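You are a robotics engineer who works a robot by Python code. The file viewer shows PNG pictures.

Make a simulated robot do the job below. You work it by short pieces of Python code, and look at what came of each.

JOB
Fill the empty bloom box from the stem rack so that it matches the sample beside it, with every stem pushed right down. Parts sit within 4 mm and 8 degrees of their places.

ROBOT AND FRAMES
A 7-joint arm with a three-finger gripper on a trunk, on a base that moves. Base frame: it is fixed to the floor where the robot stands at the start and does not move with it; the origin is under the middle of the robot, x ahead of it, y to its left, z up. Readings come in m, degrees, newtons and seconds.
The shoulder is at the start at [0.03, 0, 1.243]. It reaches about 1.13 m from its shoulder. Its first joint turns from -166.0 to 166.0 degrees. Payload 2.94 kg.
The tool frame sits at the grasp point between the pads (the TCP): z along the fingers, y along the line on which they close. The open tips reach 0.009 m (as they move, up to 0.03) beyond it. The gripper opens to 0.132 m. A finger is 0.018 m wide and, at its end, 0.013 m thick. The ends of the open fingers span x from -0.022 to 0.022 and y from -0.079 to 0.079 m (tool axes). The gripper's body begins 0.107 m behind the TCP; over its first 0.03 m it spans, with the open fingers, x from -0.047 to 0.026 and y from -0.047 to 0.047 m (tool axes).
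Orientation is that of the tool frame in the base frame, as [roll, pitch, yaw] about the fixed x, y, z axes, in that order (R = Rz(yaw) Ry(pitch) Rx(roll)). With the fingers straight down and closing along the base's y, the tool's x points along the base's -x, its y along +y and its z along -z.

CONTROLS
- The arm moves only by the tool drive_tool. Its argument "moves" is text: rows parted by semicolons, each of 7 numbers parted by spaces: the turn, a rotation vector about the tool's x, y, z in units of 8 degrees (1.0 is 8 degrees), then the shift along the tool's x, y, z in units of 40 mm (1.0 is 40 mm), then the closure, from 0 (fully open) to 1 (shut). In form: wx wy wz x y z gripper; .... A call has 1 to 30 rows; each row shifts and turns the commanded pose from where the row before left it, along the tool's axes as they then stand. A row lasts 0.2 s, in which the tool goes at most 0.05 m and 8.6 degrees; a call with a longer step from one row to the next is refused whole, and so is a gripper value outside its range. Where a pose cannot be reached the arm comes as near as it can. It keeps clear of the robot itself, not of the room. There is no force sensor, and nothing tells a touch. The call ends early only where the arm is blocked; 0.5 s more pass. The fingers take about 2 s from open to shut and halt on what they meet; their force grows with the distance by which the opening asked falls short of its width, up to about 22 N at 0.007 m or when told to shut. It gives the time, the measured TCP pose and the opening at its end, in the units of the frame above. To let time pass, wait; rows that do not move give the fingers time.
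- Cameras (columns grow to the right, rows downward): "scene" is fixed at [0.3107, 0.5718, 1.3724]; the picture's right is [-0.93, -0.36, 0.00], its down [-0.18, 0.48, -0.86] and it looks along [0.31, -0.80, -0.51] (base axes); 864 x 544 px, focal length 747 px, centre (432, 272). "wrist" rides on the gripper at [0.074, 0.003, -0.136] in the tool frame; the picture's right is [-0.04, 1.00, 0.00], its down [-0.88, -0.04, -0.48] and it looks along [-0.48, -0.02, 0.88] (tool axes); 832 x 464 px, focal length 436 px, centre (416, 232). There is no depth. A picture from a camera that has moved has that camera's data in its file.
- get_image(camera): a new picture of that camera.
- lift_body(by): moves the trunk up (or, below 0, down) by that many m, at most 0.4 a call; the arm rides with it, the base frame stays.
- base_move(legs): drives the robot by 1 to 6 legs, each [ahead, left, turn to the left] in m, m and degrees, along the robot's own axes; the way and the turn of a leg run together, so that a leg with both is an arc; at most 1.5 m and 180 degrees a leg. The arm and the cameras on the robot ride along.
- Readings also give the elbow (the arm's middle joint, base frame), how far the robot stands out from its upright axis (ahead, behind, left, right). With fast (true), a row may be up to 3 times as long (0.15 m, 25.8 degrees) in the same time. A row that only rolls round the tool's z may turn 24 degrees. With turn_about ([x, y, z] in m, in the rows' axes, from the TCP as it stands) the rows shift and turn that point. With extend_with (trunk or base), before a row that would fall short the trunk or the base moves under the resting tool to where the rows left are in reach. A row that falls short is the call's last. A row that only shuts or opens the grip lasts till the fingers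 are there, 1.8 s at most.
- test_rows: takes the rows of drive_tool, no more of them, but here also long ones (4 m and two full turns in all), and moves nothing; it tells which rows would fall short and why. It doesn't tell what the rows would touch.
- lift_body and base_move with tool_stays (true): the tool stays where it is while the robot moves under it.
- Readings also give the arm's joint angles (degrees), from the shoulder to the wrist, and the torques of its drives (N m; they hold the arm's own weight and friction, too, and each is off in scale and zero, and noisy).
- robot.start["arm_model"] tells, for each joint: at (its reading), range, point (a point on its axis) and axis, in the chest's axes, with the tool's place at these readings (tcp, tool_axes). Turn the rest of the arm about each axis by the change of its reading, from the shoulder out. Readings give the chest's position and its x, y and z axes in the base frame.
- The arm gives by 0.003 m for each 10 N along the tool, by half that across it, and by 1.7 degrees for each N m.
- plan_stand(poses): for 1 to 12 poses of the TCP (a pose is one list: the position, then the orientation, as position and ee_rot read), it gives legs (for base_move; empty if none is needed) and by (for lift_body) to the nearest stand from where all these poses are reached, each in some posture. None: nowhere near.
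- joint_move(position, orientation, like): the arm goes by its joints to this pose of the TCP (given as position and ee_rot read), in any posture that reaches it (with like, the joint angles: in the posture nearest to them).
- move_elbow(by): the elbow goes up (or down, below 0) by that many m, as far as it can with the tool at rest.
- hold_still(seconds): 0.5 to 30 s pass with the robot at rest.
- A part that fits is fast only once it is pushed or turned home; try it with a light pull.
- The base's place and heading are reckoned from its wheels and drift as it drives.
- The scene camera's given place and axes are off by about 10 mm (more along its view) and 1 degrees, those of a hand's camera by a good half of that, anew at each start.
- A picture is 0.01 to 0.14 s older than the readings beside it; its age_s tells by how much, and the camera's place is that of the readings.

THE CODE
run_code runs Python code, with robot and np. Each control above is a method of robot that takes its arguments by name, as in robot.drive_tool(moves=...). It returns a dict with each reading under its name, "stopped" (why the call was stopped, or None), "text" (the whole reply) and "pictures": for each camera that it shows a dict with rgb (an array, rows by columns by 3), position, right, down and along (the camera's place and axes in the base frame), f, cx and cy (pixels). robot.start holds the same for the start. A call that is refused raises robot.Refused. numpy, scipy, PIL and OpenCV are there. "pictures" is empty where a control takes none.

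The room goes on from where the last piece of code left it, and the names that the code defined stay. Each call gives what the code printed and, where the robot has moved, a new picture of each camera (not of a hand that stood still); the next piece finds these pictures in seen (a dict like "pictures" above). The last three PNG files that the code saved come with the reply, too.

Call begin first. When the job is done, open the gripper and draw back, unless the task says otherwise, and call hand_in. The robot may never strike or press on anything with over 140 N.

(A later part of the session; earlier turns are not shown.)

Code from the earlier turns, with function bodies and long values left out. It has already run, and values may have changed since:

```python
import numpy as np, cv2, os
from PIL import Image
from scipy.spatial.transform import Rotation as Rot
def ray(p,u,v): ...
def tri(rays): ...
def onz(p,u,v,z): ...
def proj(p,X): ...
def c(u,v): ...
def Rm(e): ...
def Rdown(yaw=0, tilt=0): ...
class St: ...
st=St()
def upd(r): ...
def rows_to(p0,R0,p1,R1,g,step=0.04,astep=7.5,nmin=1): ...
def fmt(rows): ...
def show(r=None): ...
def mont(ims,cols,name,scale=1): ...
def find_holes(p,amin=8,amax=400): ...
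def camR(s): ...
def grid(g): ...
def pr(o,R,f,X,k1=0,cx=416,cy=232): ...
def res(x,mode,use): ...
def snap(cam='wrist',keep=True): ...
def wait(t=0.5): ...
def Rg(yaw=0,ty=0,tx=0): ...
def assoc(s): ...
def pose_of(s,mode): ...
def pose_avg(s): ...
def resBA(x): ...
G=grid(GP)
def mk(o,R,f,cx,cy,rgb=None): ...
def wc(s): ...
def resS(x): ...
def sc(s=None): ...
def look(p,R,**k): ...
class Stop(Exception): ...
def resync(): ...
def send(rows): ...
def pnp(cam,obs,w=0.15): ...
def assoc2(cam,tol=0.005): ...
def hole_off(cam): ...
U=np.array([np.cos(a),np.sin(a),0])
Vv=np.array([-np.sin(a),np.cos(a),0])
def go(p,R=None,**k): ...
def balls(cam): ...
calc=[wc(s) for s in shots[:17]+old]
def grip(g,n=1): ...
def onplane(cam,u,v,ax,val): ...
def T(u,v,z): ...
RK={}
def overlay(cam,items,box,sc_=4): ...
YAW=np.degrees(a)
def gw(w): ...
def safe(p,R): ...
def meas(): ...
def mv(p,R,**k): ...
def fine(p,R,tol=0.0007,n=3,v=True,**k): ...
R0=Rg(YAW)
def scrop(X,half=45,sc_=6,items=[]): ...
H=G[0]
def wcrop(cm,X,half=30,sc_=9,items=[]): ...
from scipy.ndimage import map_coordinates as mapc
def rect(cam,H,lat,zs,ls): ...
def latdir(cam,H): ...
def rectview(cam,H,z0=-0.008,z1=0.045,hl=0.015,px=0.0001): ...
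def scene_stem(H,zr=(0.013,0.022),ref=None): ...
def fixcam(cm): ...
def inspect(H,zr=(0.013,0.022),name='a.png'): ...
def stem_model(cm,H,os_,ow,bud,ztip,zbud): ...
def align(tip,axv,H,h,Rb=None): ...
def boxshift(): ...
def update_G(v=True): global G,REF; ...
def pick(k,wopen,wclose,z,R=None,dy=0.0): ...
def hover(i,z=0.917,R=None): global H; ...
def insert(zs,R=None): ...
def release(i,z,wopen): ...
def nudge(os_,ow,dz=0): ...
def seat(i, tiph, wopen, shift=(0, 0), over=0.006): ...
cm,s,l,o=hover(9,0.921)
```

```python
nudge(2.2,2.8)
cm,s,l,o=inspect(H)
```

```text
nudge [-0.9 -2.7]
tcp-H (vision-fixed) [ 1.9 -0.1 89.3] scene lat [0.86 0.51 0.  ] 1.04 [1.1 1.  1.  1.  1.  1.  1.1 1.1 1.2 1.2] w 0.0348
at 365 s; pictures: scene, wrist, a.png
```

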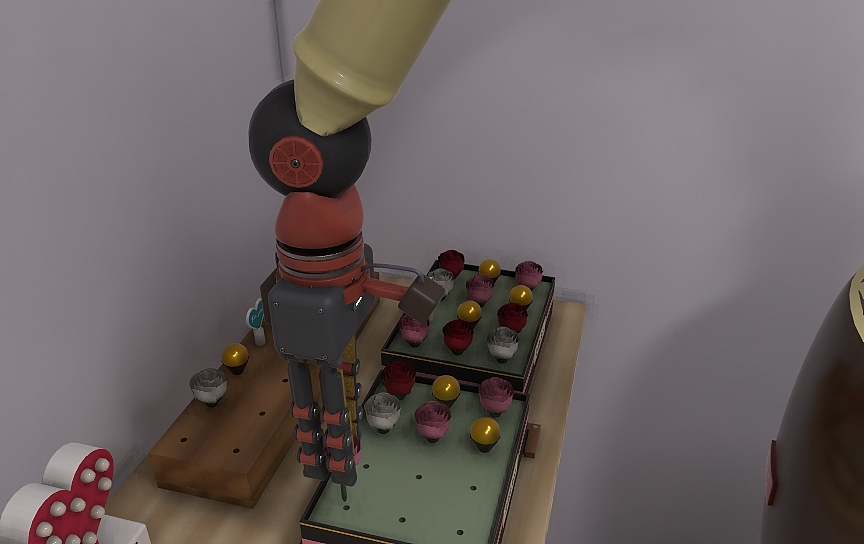

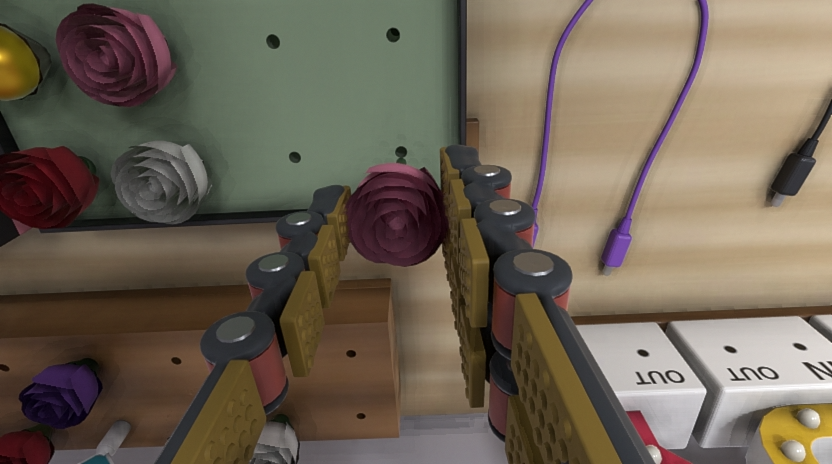

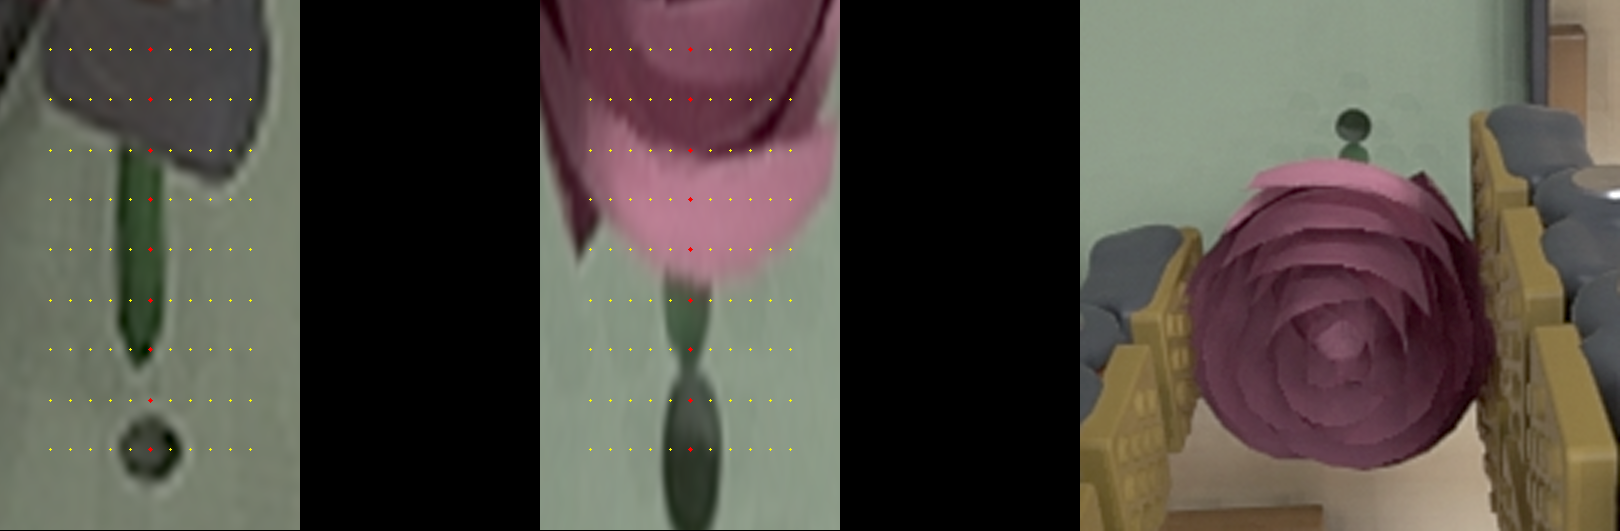

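```python
seat(9,0.0077,0.042,(-0.7,-0.3))
def look2(p,R,**k):
    mv(p,R,step=0.03,**k); wait(); return meas()
HS=T(0.583,-0.2195,0.831)   # approx sample heart
VH={}
VH['s_top']=look2(HS+0.07*U+[0,0,0.16],R0,g=gw(0.09))
VH['s_fr']=look2(HS-0.06*U+[0,0,0.14],R0)
VH['r_fr']=look2(RK['b3']-0.06*U+[0,0,0.14],R0)
VH['r_top']=look2(RK['b3']+[0,0,0.14],R0)
mont([VH[k]['rgb'] for k in VH],2,'a.png')
```

```text
z 0.9049 is 0.9054 [2.2 2.7 0.5] 0.0348 [0.78, -28.05, -22.96, -8.46, 0.09, 0.02, -0.07]
 z 0.8899 is 0.8909 [2.2 2.  1. ] 0.0348 [2.2, -28.31, -22.11, -8.65, -0.09, -0.03, -0.25]
 z 0.8809 is 0.883 [2.5 2.2 2.1] 0.0348 [1.32, -27.99, -22.01, -8.02, 0.08, -0.13, -0.18]
 z 0.8769 is 0.8783 [2.3 2.3 1.5] 0.0348 [1.29, -27.22, -21.2, -8.26, -0.01, -0.25, -0.18]
 z 0.8739 is 0.8776 [2.6 2.1 3.8] 0.0348 [1.11, -24.3, -19.05, -7.97, -0.19, -0.81, -0.13]
 z 0.8714 is 0.8776 [2.6 2.2 6.3] 0.0348 [0.3, -20.66, -15.87, -6.74, 0.19, -1.02, -0.13]
expected seat 0.8779 reached 0.8776
open 0.0424
at 389 s; pictures: scene, wrist, i.png, a.png
```

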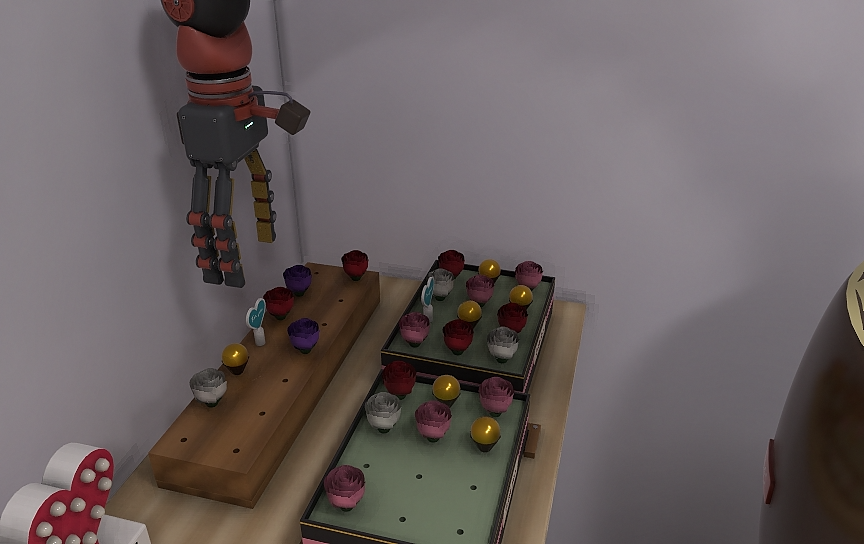

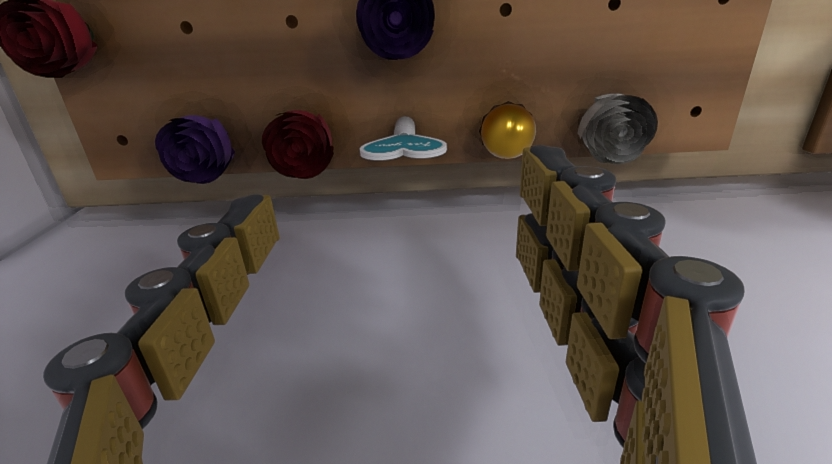

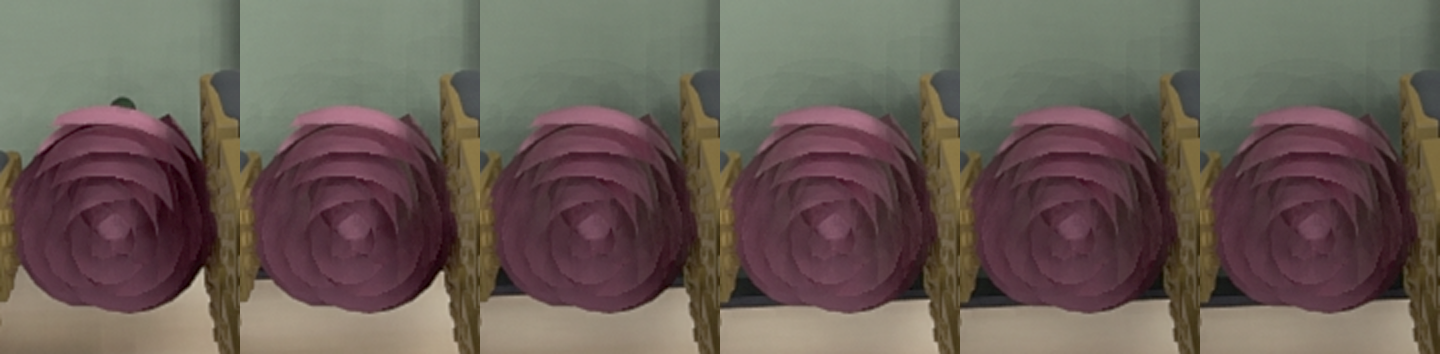

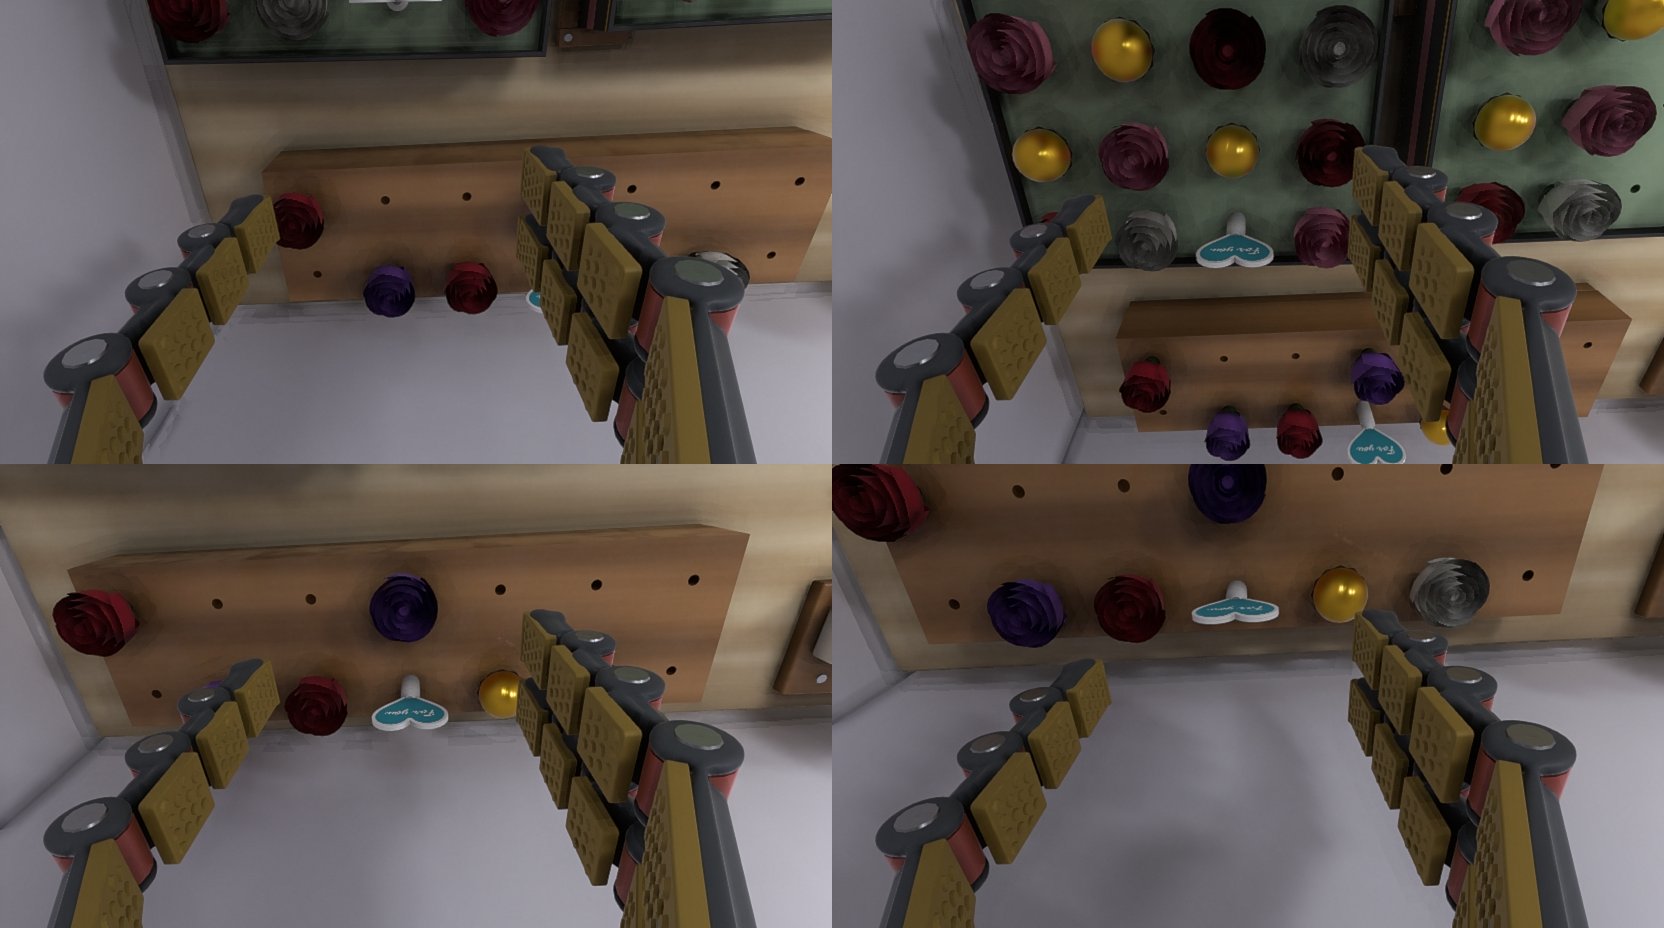

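```python
def plan_view(cam,C,e1,e2,h1=0.04,h2=0.04,px=0.00015):
    a1=np.arange(-h1,h1,px);a2=np.arange(-h2,h2,px)
    P=C+a2[:,None,None]*e2+a1[None,:,None]*e1
    r=P-cam['position'];z=r@cam['along'];u=cam['cx']+cam['f']*(r@cam['right'])/z-0.5;v=cam['cy']+cam['f']*(r@cam['down'])/z-0.5
    im=np.clip(np.stack([mapc(cam['rgb'][...,c].astype(float),[v,u],order=3,mode='nearest') for c in range(3)],-1),0,255)
    im=(255*(im/255)**0.8).astype(np.uint8).copy()
    for i in np.arange(-0.2,0.2,0.01):
        for j in np.arange(-0.2,0.2,0.01):
            cv2.circle(im,(int(round((i+h1)/px)),int(round((j+h2)/px))),3 if abs(i)+abs(j)<1e-6 else 1,(255,0,0),-1)
    return im
Z=np.array([0,0,1.])
ims=[plan_view(calc[3],RK['b3']+0.03*Z-0.002*U,-Vv,-Z),plan_view(VH['r_fr'],RK['b3']+0.03*Z-0.002*U,-Vv,-Z),plan_view(VH['r_top'],RK['b3']+0.06*Z,-Vv,-U),
     plan_view(VH['s_fr'],HS+0.03*Z-0.002*U,-Vv,-Z),plan_view(VH['s_fr'],HS+0.06*Z,-Vv,-U),plan_view(VH['s_top'],HS+0.06*Z,-Vv,-U)]
mont(ims,3,'a.png')
A=onz(VH['s_top'],166,64,0.8383);B=onz(VH['s_top'],549,56,0.8383);print('sample box back edge angle',np.degrees(np.arctan2((B-A)[1],(B-A)[0]))-90,np.linalg.norm(B-A),'table',YAW,'box',YAW+np.degrees(st.th))
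```

```text
sample box back edge angle 3.7949915081449035 0.22864390204577426 table 5.514441622786505 box 5.540907854058296
at 389 s; pictures: a.png
```

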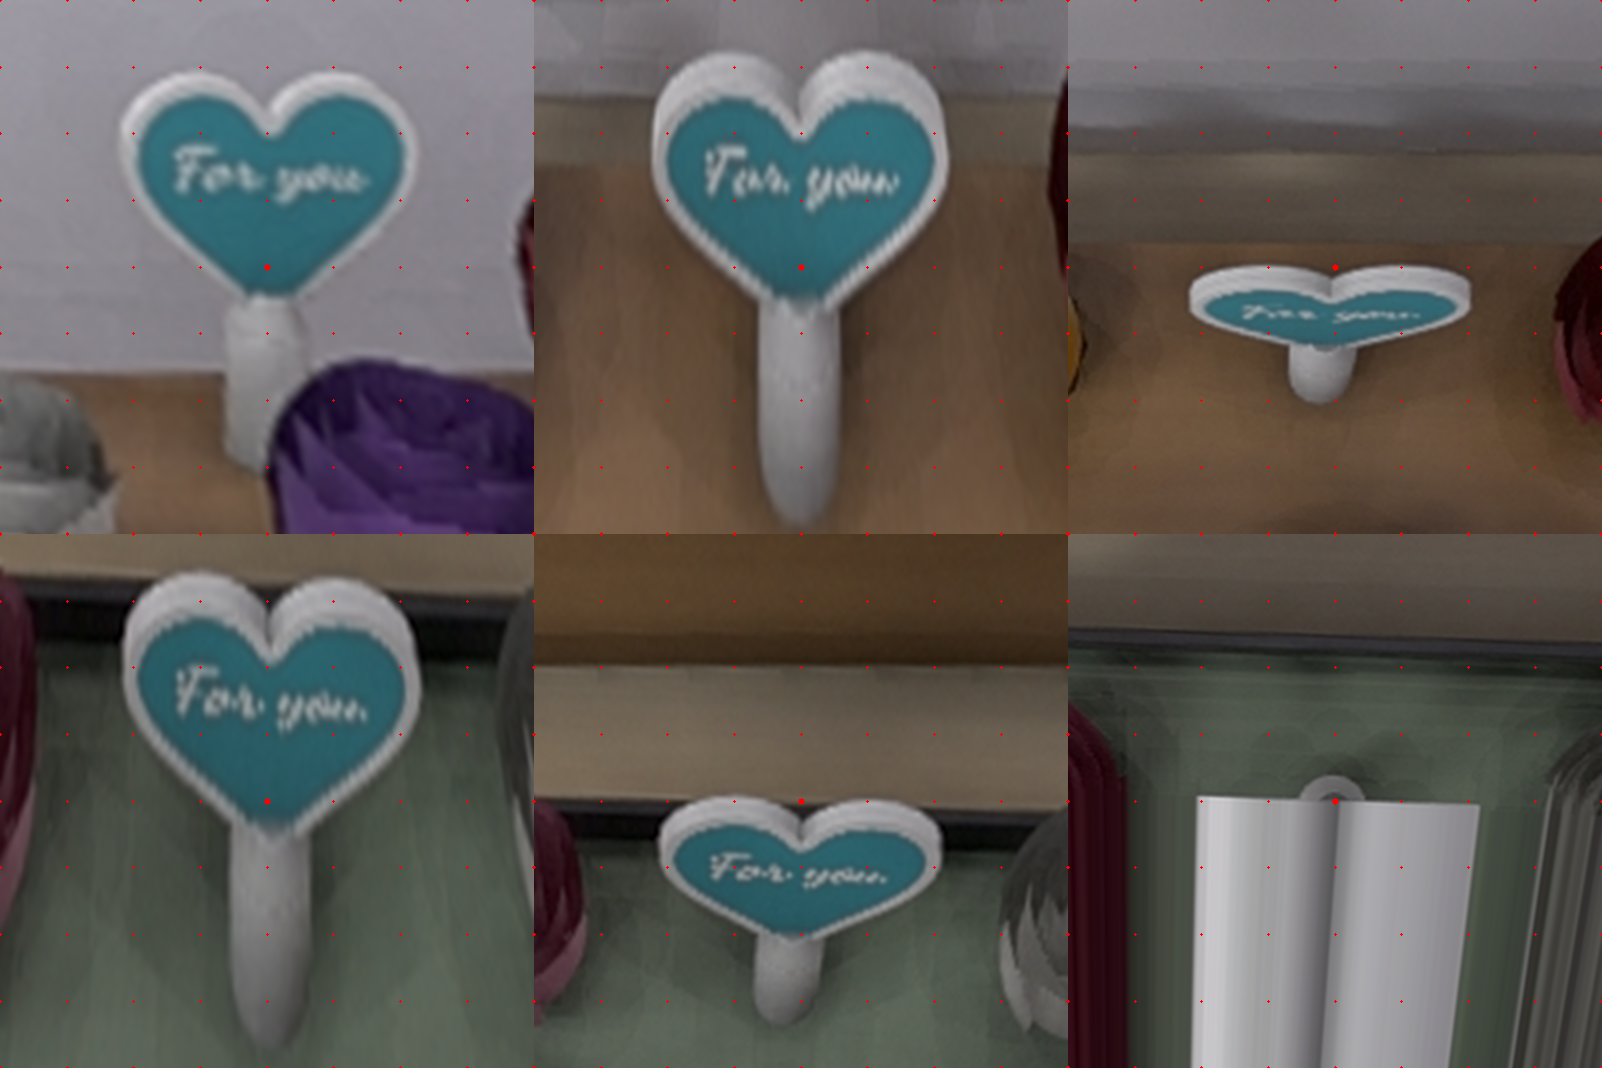

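```python
R9=Rg(YAW-90); X=RK['b3'].copy()
mv(X-0.08*U+[0,0,0.16],R0,g=gw(0.022),step=0.03)
mv(X-0.08*U+[0,0,0.16],R9)
update_G()
mv(X+[0,0,0.15],R9,step=0.02)
mv(X+[0,0,0.11],R9,step=0.01)
cm=fine(X+[0,0,0.098],R9,step=0.01)
mont([overlay(cm,[(X+[0,0,0.056]+Vv*t,0,(255,0,0)) for t in [-0.022,-0.011,0,0.011,0.022]],(310,90,490,267),3),scrop(X+[0,0,0.05],45,6)],2,'a.png')
```

```text
box 5 shift [ 0.9 -0.9  0. ] deg -0.02 res 0.04
  fine 0 [0.8 1.4 1.6] [-0.04  0.27  0.17]
  fine 1 [ 0.2 -1.4  1. ] [ 0.1  -0.24 -0.36]
  fine 2 [-0.3 -0.3 -0.6] [-0.06  0.39  0.22]
at 401 s; pictures: scene, wrist, a.png
```

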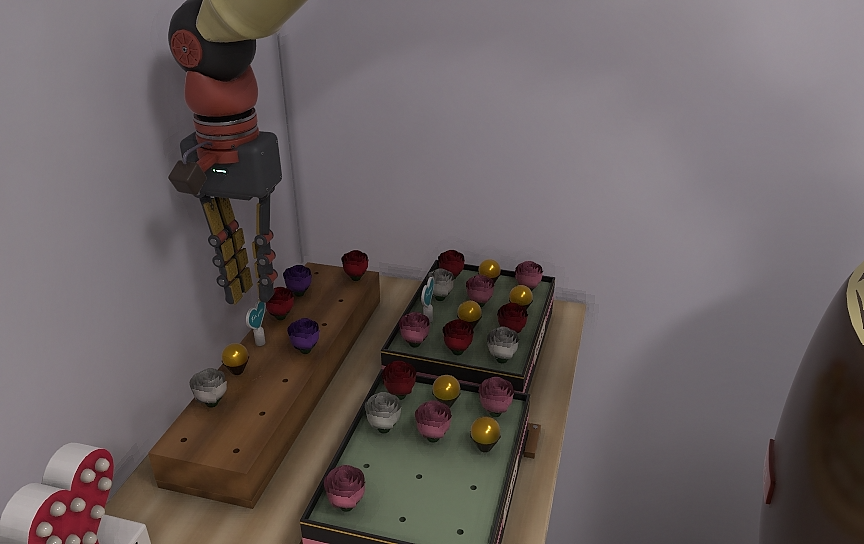

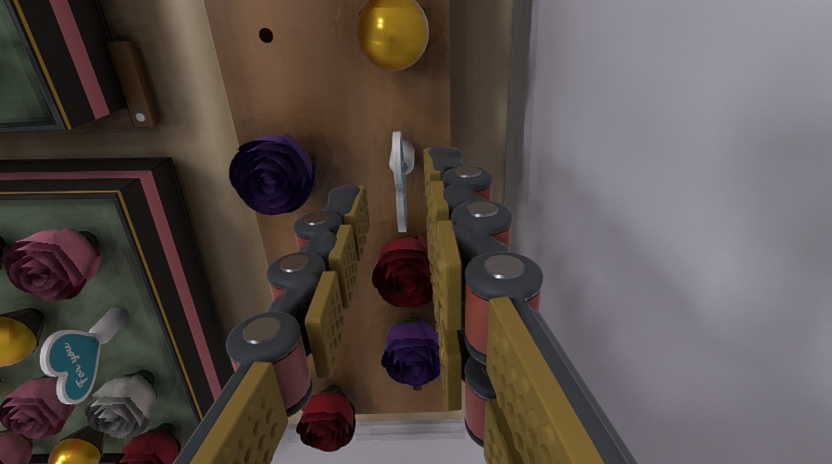

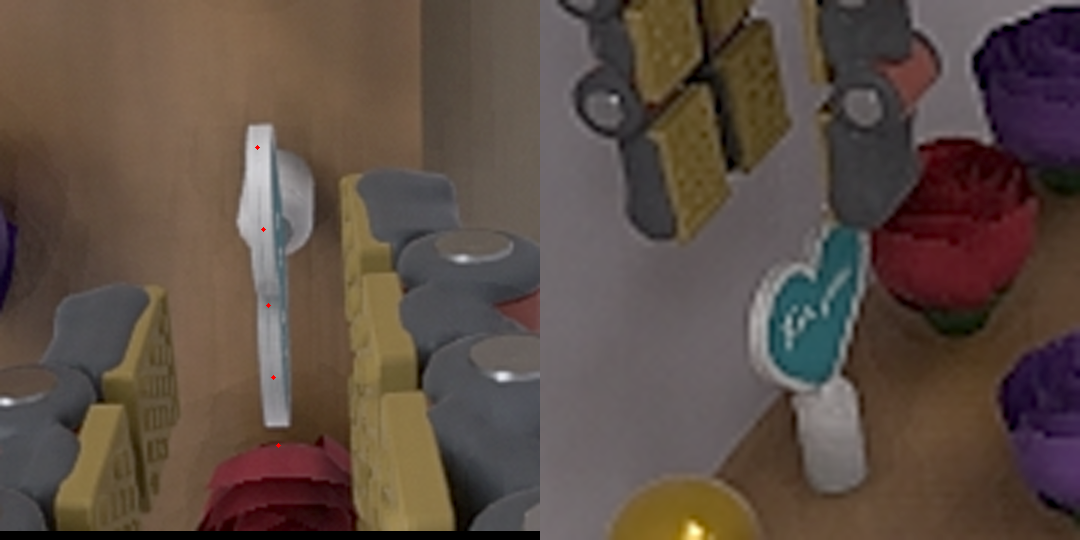

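```python
cm=fine(X+[0,0,0.060],R9,step=0.006,tol=0.0008,n=3)
i0=scrop(X+[0,0,0.04],45,6)
print(grip(gw(0.010)));print(grip(1.0),st.last['joint torques']); cm=meas(); tg=cm['t'].copy(); Rgr=cm['R'].copy(); print('grasp',(tg-X)*1000)
i1=scrop(X+[0,0,0.04],45,6)
mv(X+[0,0,0.10],R9,step=0.004); wait(); print(st.last['width'],st.last['joint torques']); cm=meas()
i2=scrop(X+[0,0,0.04],45,6)
mont([i0,i1,i2,rectview(sc(snap('scene',False)),X),overlay(cm,[],(310,90,490,267),3)],3,'a.png')
```

```text
fine 0 [-2.3  1.2  0.2] [-0.04  0.46  0.19]
  fine 1 [ 0.1 -0.3 -1.1] [0.09 0.02 0.14]
0.0098
0.0029 [0.79, -38.62, -26.34, -12.43, 0.07, -0.14, -0.13]
grasp [ 0.5716 -0.3068 59.7815]
0.0029 [0.28, -38.05, -27.23, -13.28, 0.04, 0.02, -0.11]
at 410 s; pictures: scene, wrist, a.png
```

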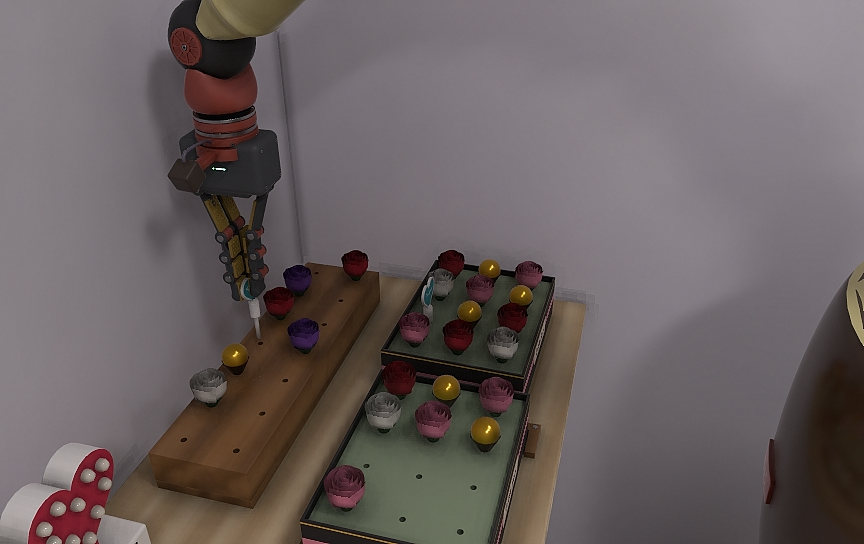

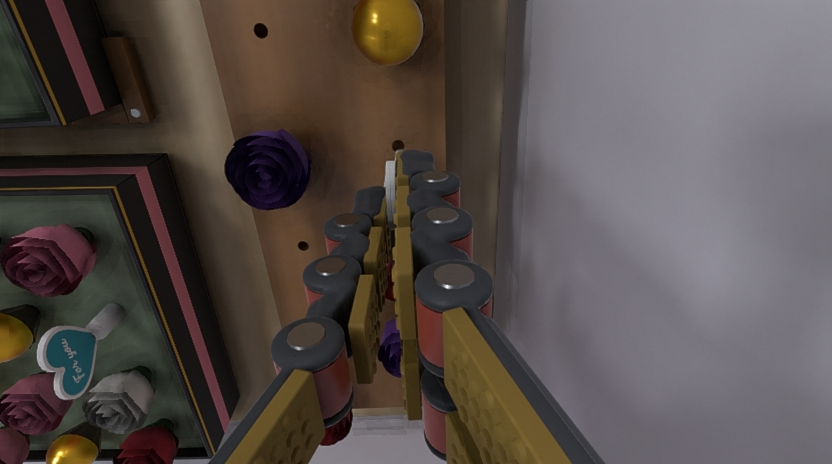

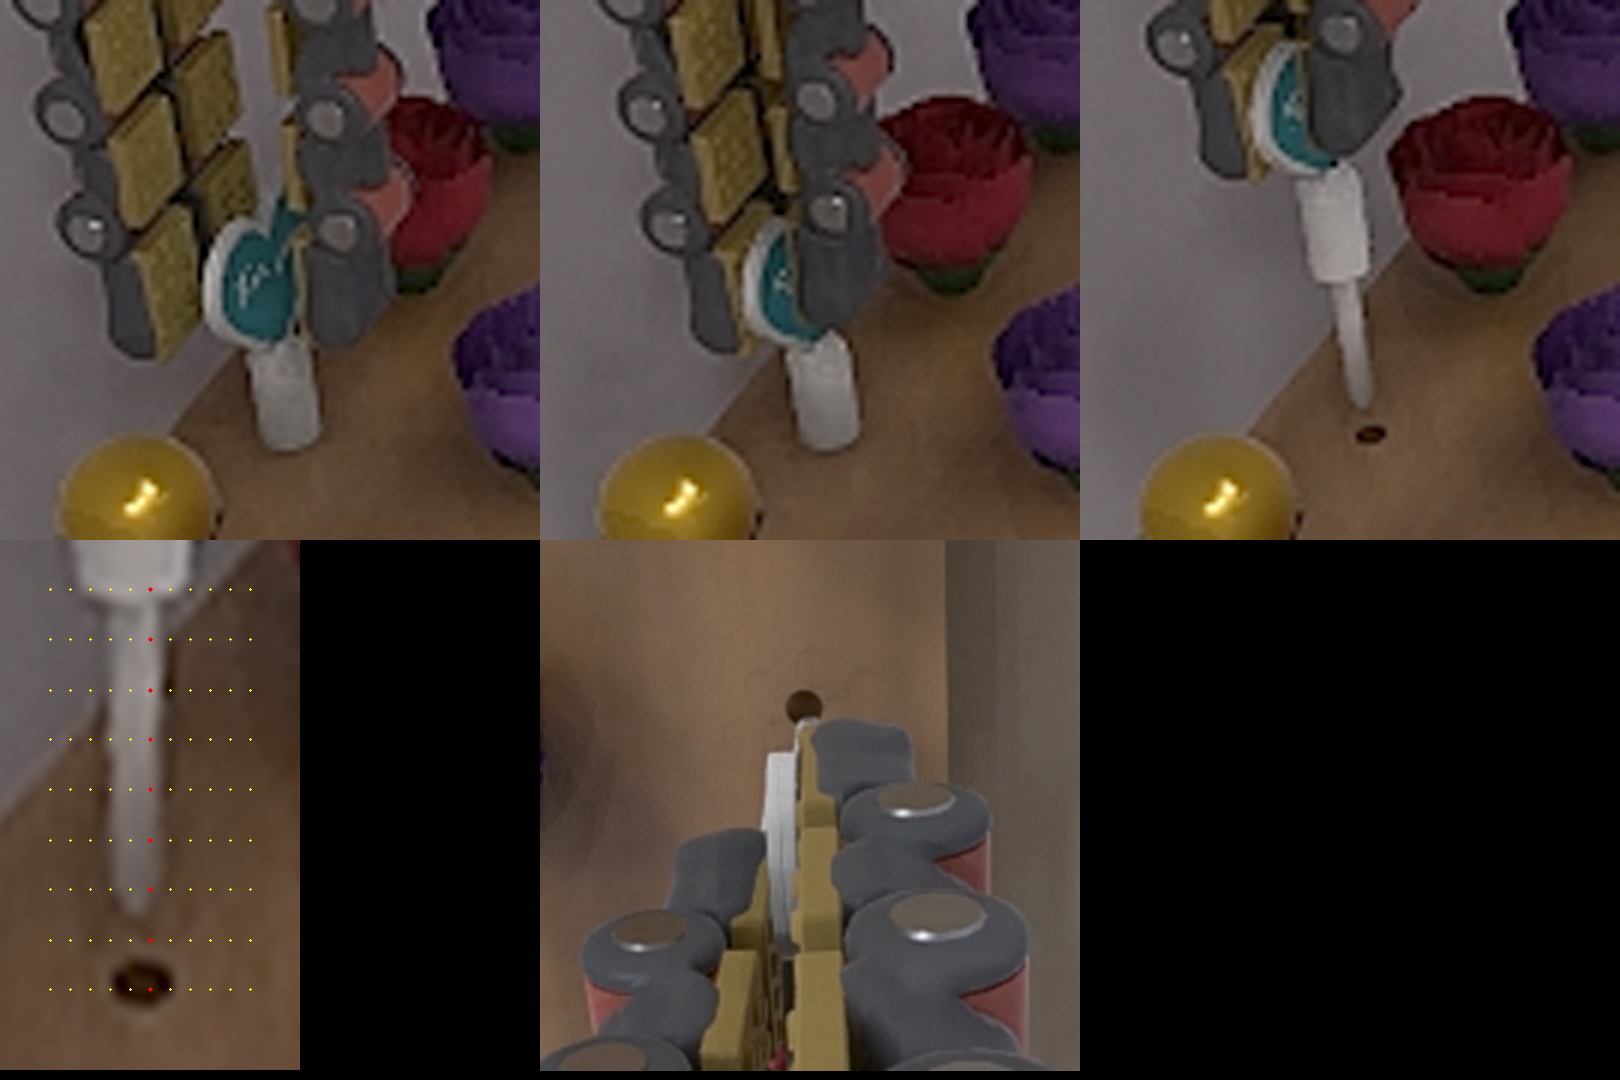

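```python
mv(X+[0,0,0.165],R9,step=0.015)
H=G[6].copy()
mv([H[0],H[1],0.995],R9,step=0.025); mv([H[0],H[1],0.945],R9,step=0.012)
fine([H[0],H[1],0.9325],R9,step=0.005)
cm,s,l,o=inspect(H)
print('lat w',latdir(cm,H),'dU,dV',(cm['t']-H)@U*1000,(cm['t']-H)@Vv*1000,np.degrees(Rot.from_matrix(cm['R']@R9.T).as_rotvec()), 'tip pred',((cm['t']+cm['R']@(Rgr.T@(X-[0,0,0.035]-tg))-H)*1000).round(1))
```

```text
fine 0 [ 0.7  1.6 -3.1] [-0.1  -0.16 -0.27]
  fine 1 [ 0.7 -0.3 -0.7] [-0.14 -0.12  0.29]
tcp-H (vision-fixed) [  1.1   1.1 100.5] scene lat [0.88 0.47 0.  ] 0.94 [1.8 1.5 2.1 1.3 0.8 0.7 0.5 0.4 0.8 1. ] w 0.0029
lat w [ 0.9988 -0.0489  0.    ] dU,dV 1.176599356179332 1.0004127786347066 [-0.1435 -0.1206  0.2905] tip pred [0.5 2.  5.7]
at 418 s; pictures: scene, wrist, a.png
```

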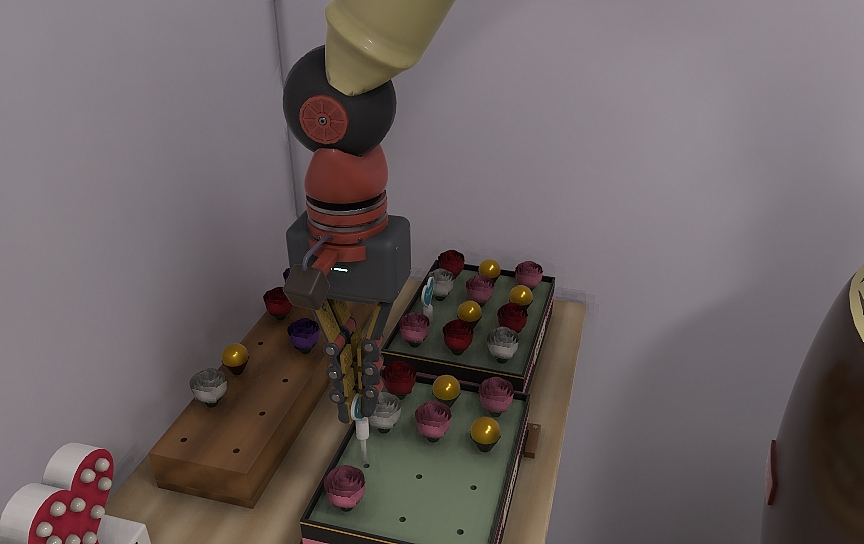

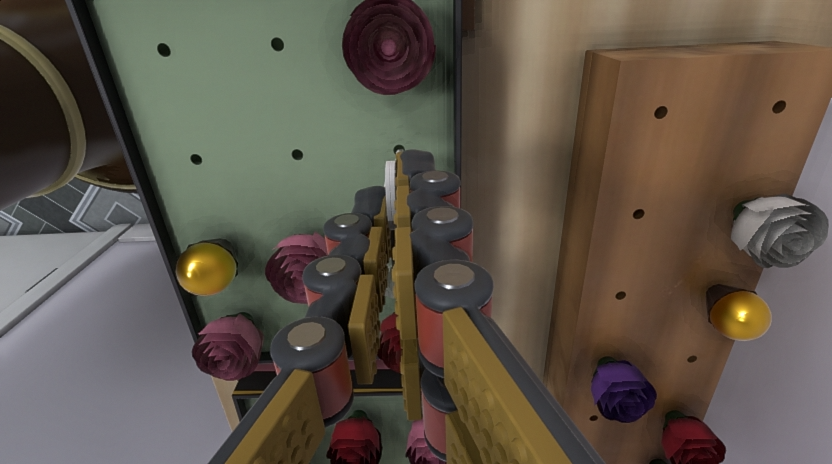

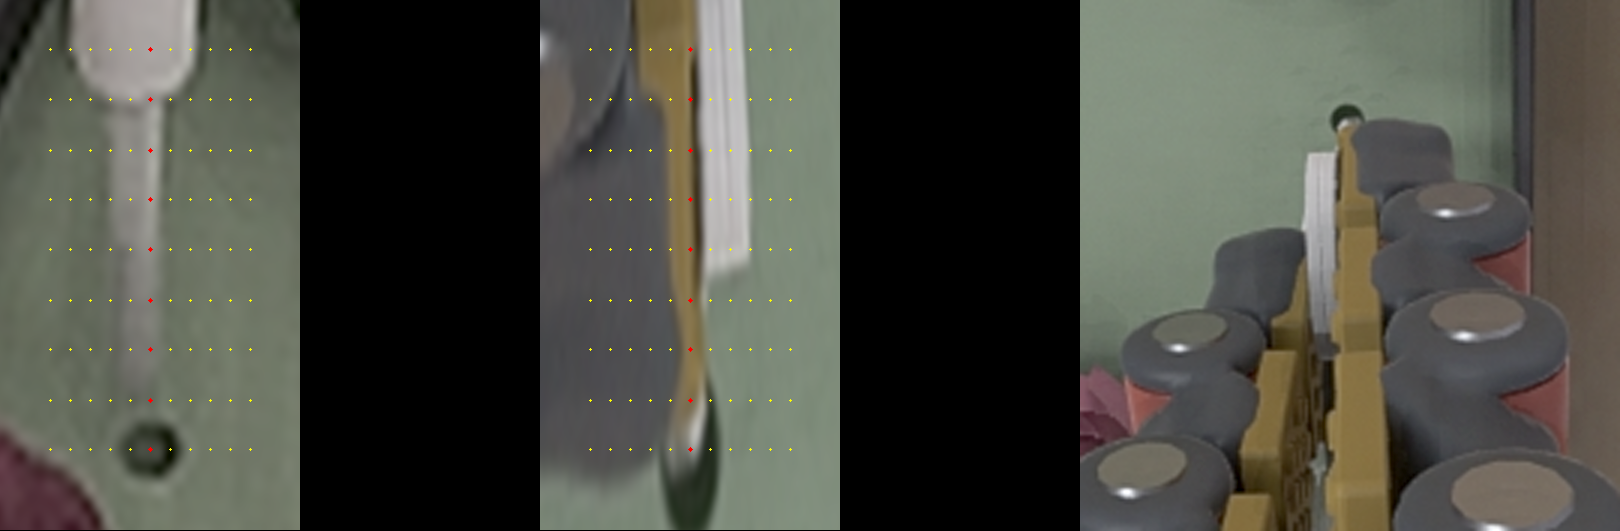

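```python
mv(st.wp-[0.0005,0.0017,0],R9); wait()
cm,s,l,o=inspect(H)
print('tip pred',((cm['t']+cm['R']@(Rgr.T@(X-[0,0,0.035]-tg))-H)*1000).round(1))
```

```text
tcp-H (vision-fixed) [  0.7  -0.6 100.3] scene lat [0.88 0.47 0.  ] -0.07 [ 1.1  0.9 -0.1 -0.1 -0.1 -0.2 -0.1 -0.1  0.   0. ] w 0.0029
tip pred [0.2 0.2 5.6]
at 419 s; pictures: scene, wrist, a.png
```

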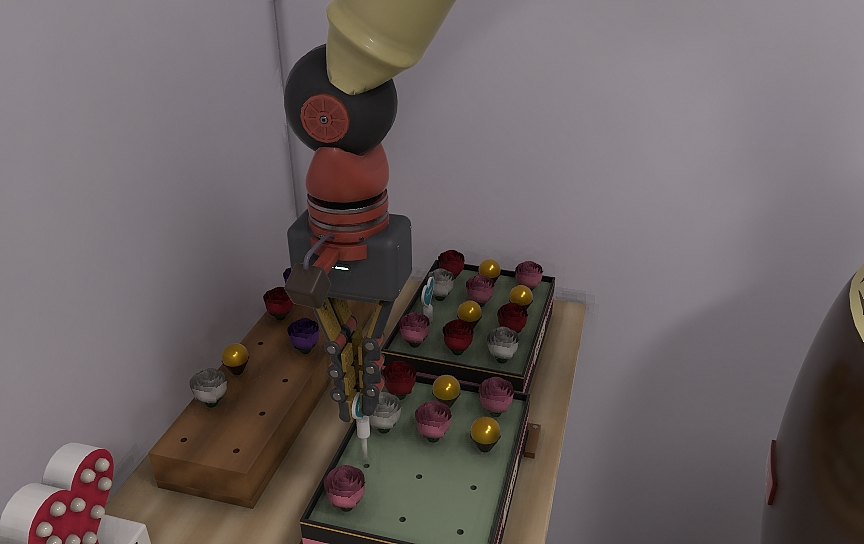

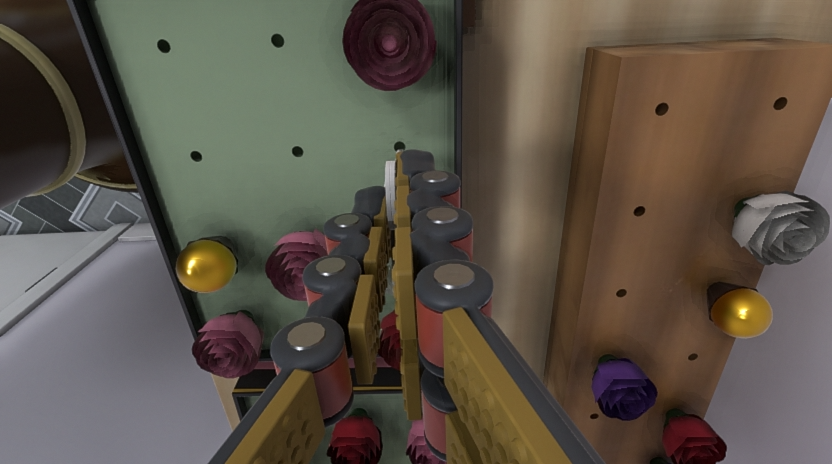

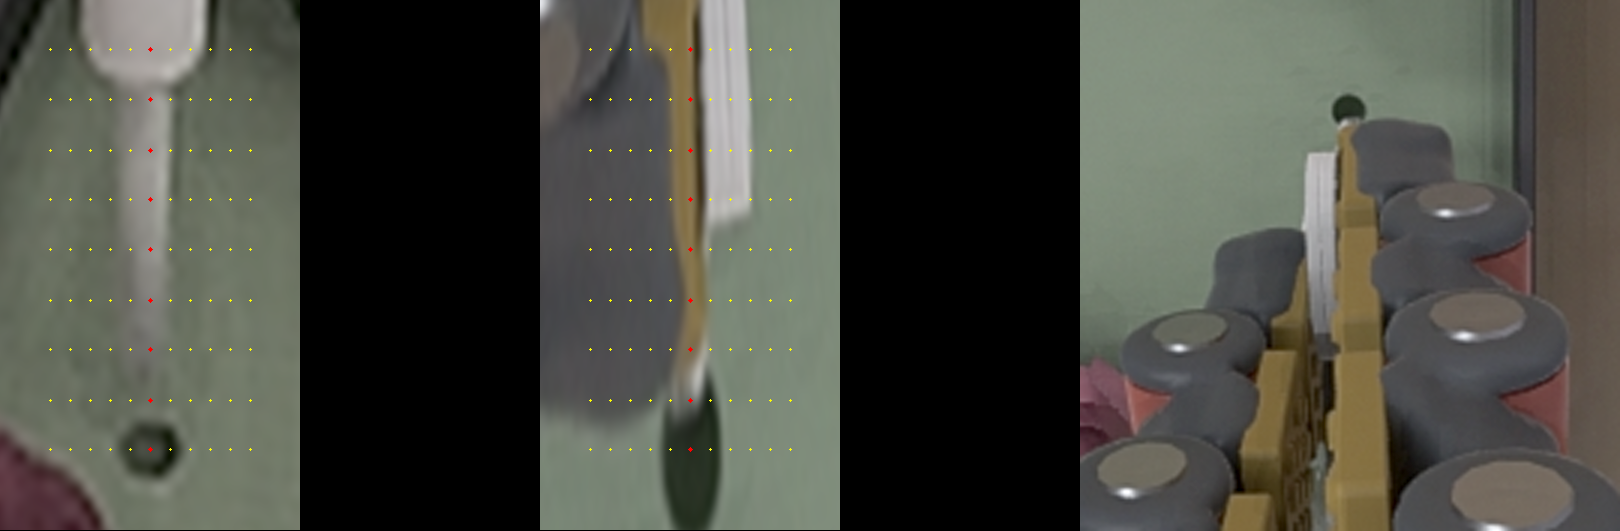

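```python
seat(6,0.0056,0.020,(-0.2,0))
wait(); s=sc(snap('scene',False))
Image.fromarray(overlay(s,[],(290,260,570,544),4)).save('a.png')
```

```text
z 0.918 is 0.9176 [ 1.   0.2 -0.4] 0.0029 [1.89, -27.49, -22.85, -9.47, -0.16, -0.19, -0.12]
 z 0.903 is 0.9066 [2.5 0.7 3.6] 0.0029 [2.09, -27.81, -22.41, -8.79, -0.45, -0.28, -0.03]
resists early
expected seat 0.891 reached 0.9066
Traceback (most recent call last):
  File "code49", line 2, in <module>
    seat(6,0.0056,0.020,(-0.2,0))
    ~~~~^^^^^^^^^^^^^^^^^^^^^^^^^
  File "code39", line 8, in seat
    if c2['t'][2]>zs+0.0018: raise Stop('not down')
                             ^^^^^^^^^^^^^^^^^^^^^^
Stop: not down
at 424 s; pictures: scene, wrist, i.png
```

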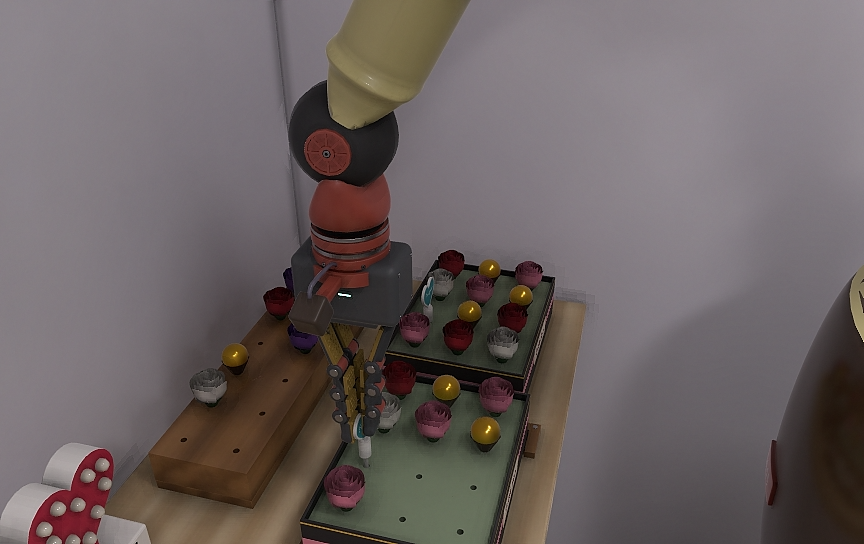

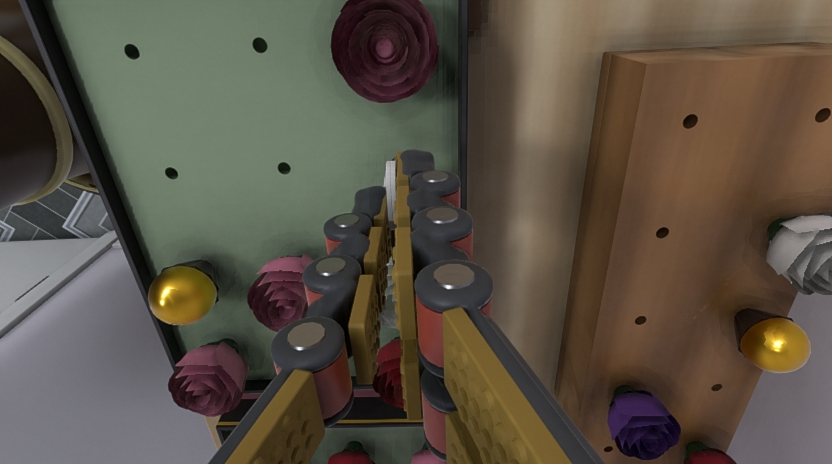

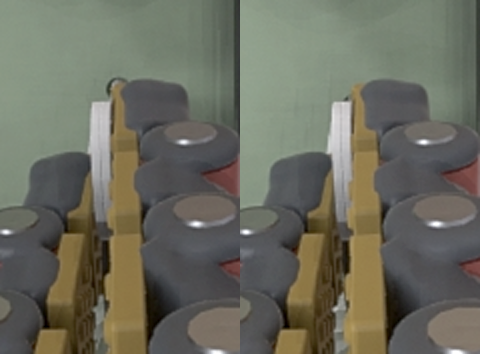

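```python
st.wp=st.wp+[0.0006,0.0008,0]
p=st.wp.copy();ims=[]
for z in [0.898,0.893,0.890,0.887,0.884]:
    p[2]=z; mv(p,R9,step=0.002); wait(); cm,d=fixcam(meas())
    print(z,cm['t'][2].round(4),((cm['t']-H)*1000).round(1),np.degrees(Rot.from_matrix(cm['R']@R9.T).as_rotvec()).round(2),st.last['joint torques'])
    ims.append(rectview(sc(snap('scene',False)),H))
mont(ims,5,'a.png')
```

```text
0.898 0.8998 [ 1.6 -1.1 68.5] [0.1  0.04 0.2 ] [1.64, -27.68, -22.71, -9.12, -0.36, -0.55, -0.09]
0.893 0.8952 [ 1.9 -0.8 64. ] [0.02 0.1  0.23] [1.83, -28.28, -22.29, -9.62, -0.36, -0.67, -0.11]
0.89 0.8921 [ 1.7 -0.8 60.8] [-0.    0.09  0.23] [2.31, -27.92, -22.76, -9.38, -0.3, -0.74, -0.17]
0.887 0.892 [ 1.9 -0.8 60.8] [-0.02  0.11  0.23] [1.91, -24.18, -20.12, -8.64, -0.33, -1.11, -0.13]
0.884 0.8919 [ 1.9 -0.8 60.7] [-0.01  0.07  0.24] [2.43, -20.79, -16.82, -7.03, -0.34, -1.21, -0.12]
at 430 s; pictures: scene, wrist, a.png
```

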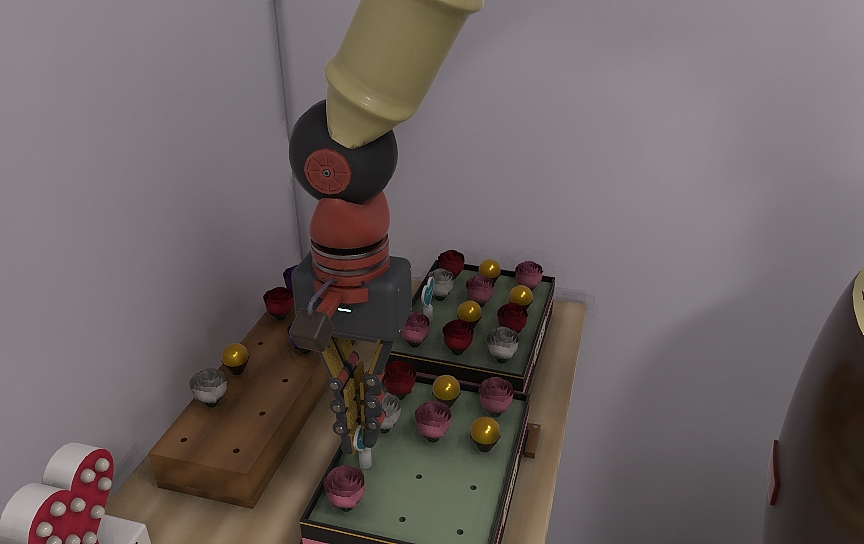

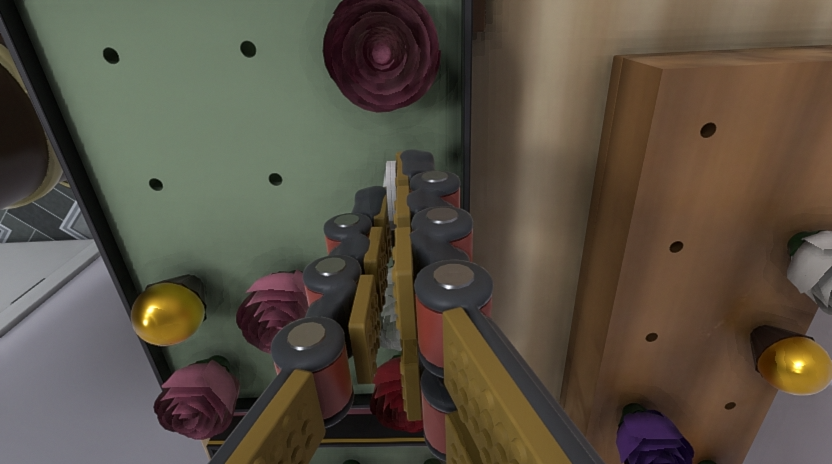

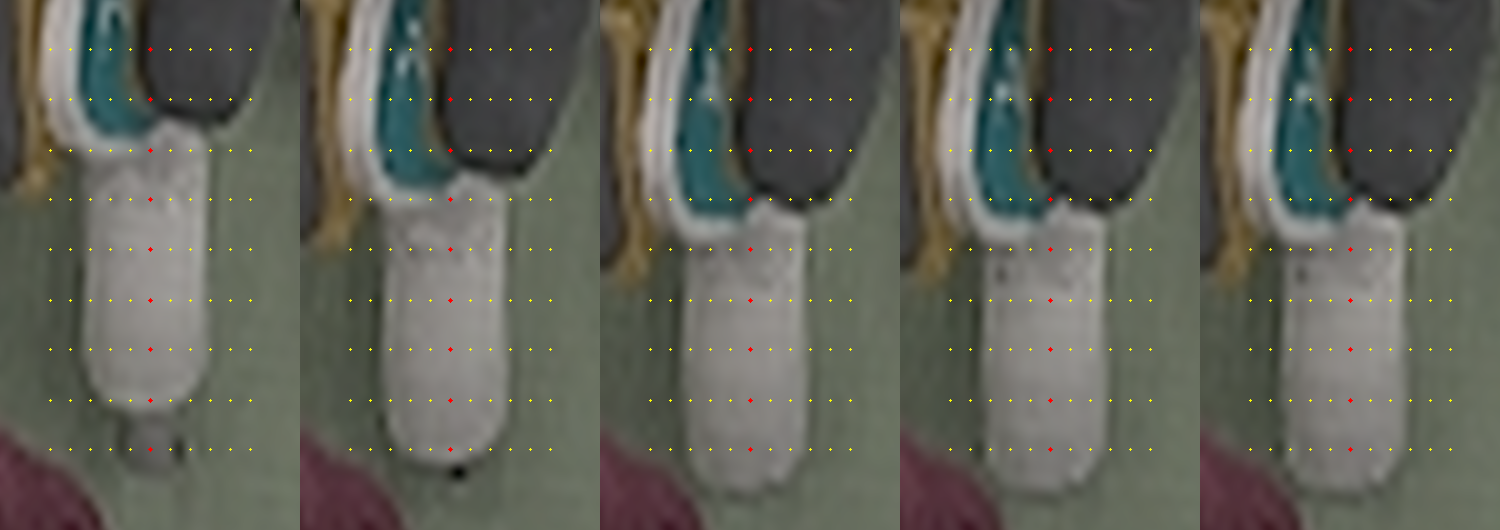

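```python
st.wp=st.wp+[0,0.0005,0]
release(6,0.8895,0.020)
mv(st.wp,R0)
pick('b2',0.042,0.020,0.875)
cm,s,l,o=hover(7,0.919)
```

```text
open 0.0198
box 4 shift [ 1.  -0.8  0. ] deg -0.01 res 0.1
grasp err [0.2 0.6 0.6]
width 0.0272 [-0.46, -38.99, -26.35, -11.85, 0.21, -0.15, -0.1]
tcp-H (vision-fixed) [-0.7  0.6 85.9] scene lat [0.92 0.38 0.  ] 0.51 [ 0.4  0.6  0.5  0.6  0.6  0.6  0.5  0.2  0.  -0.2] w 0.0272
at 460 s; pictures: scene, wrist, p.png, a.png
```

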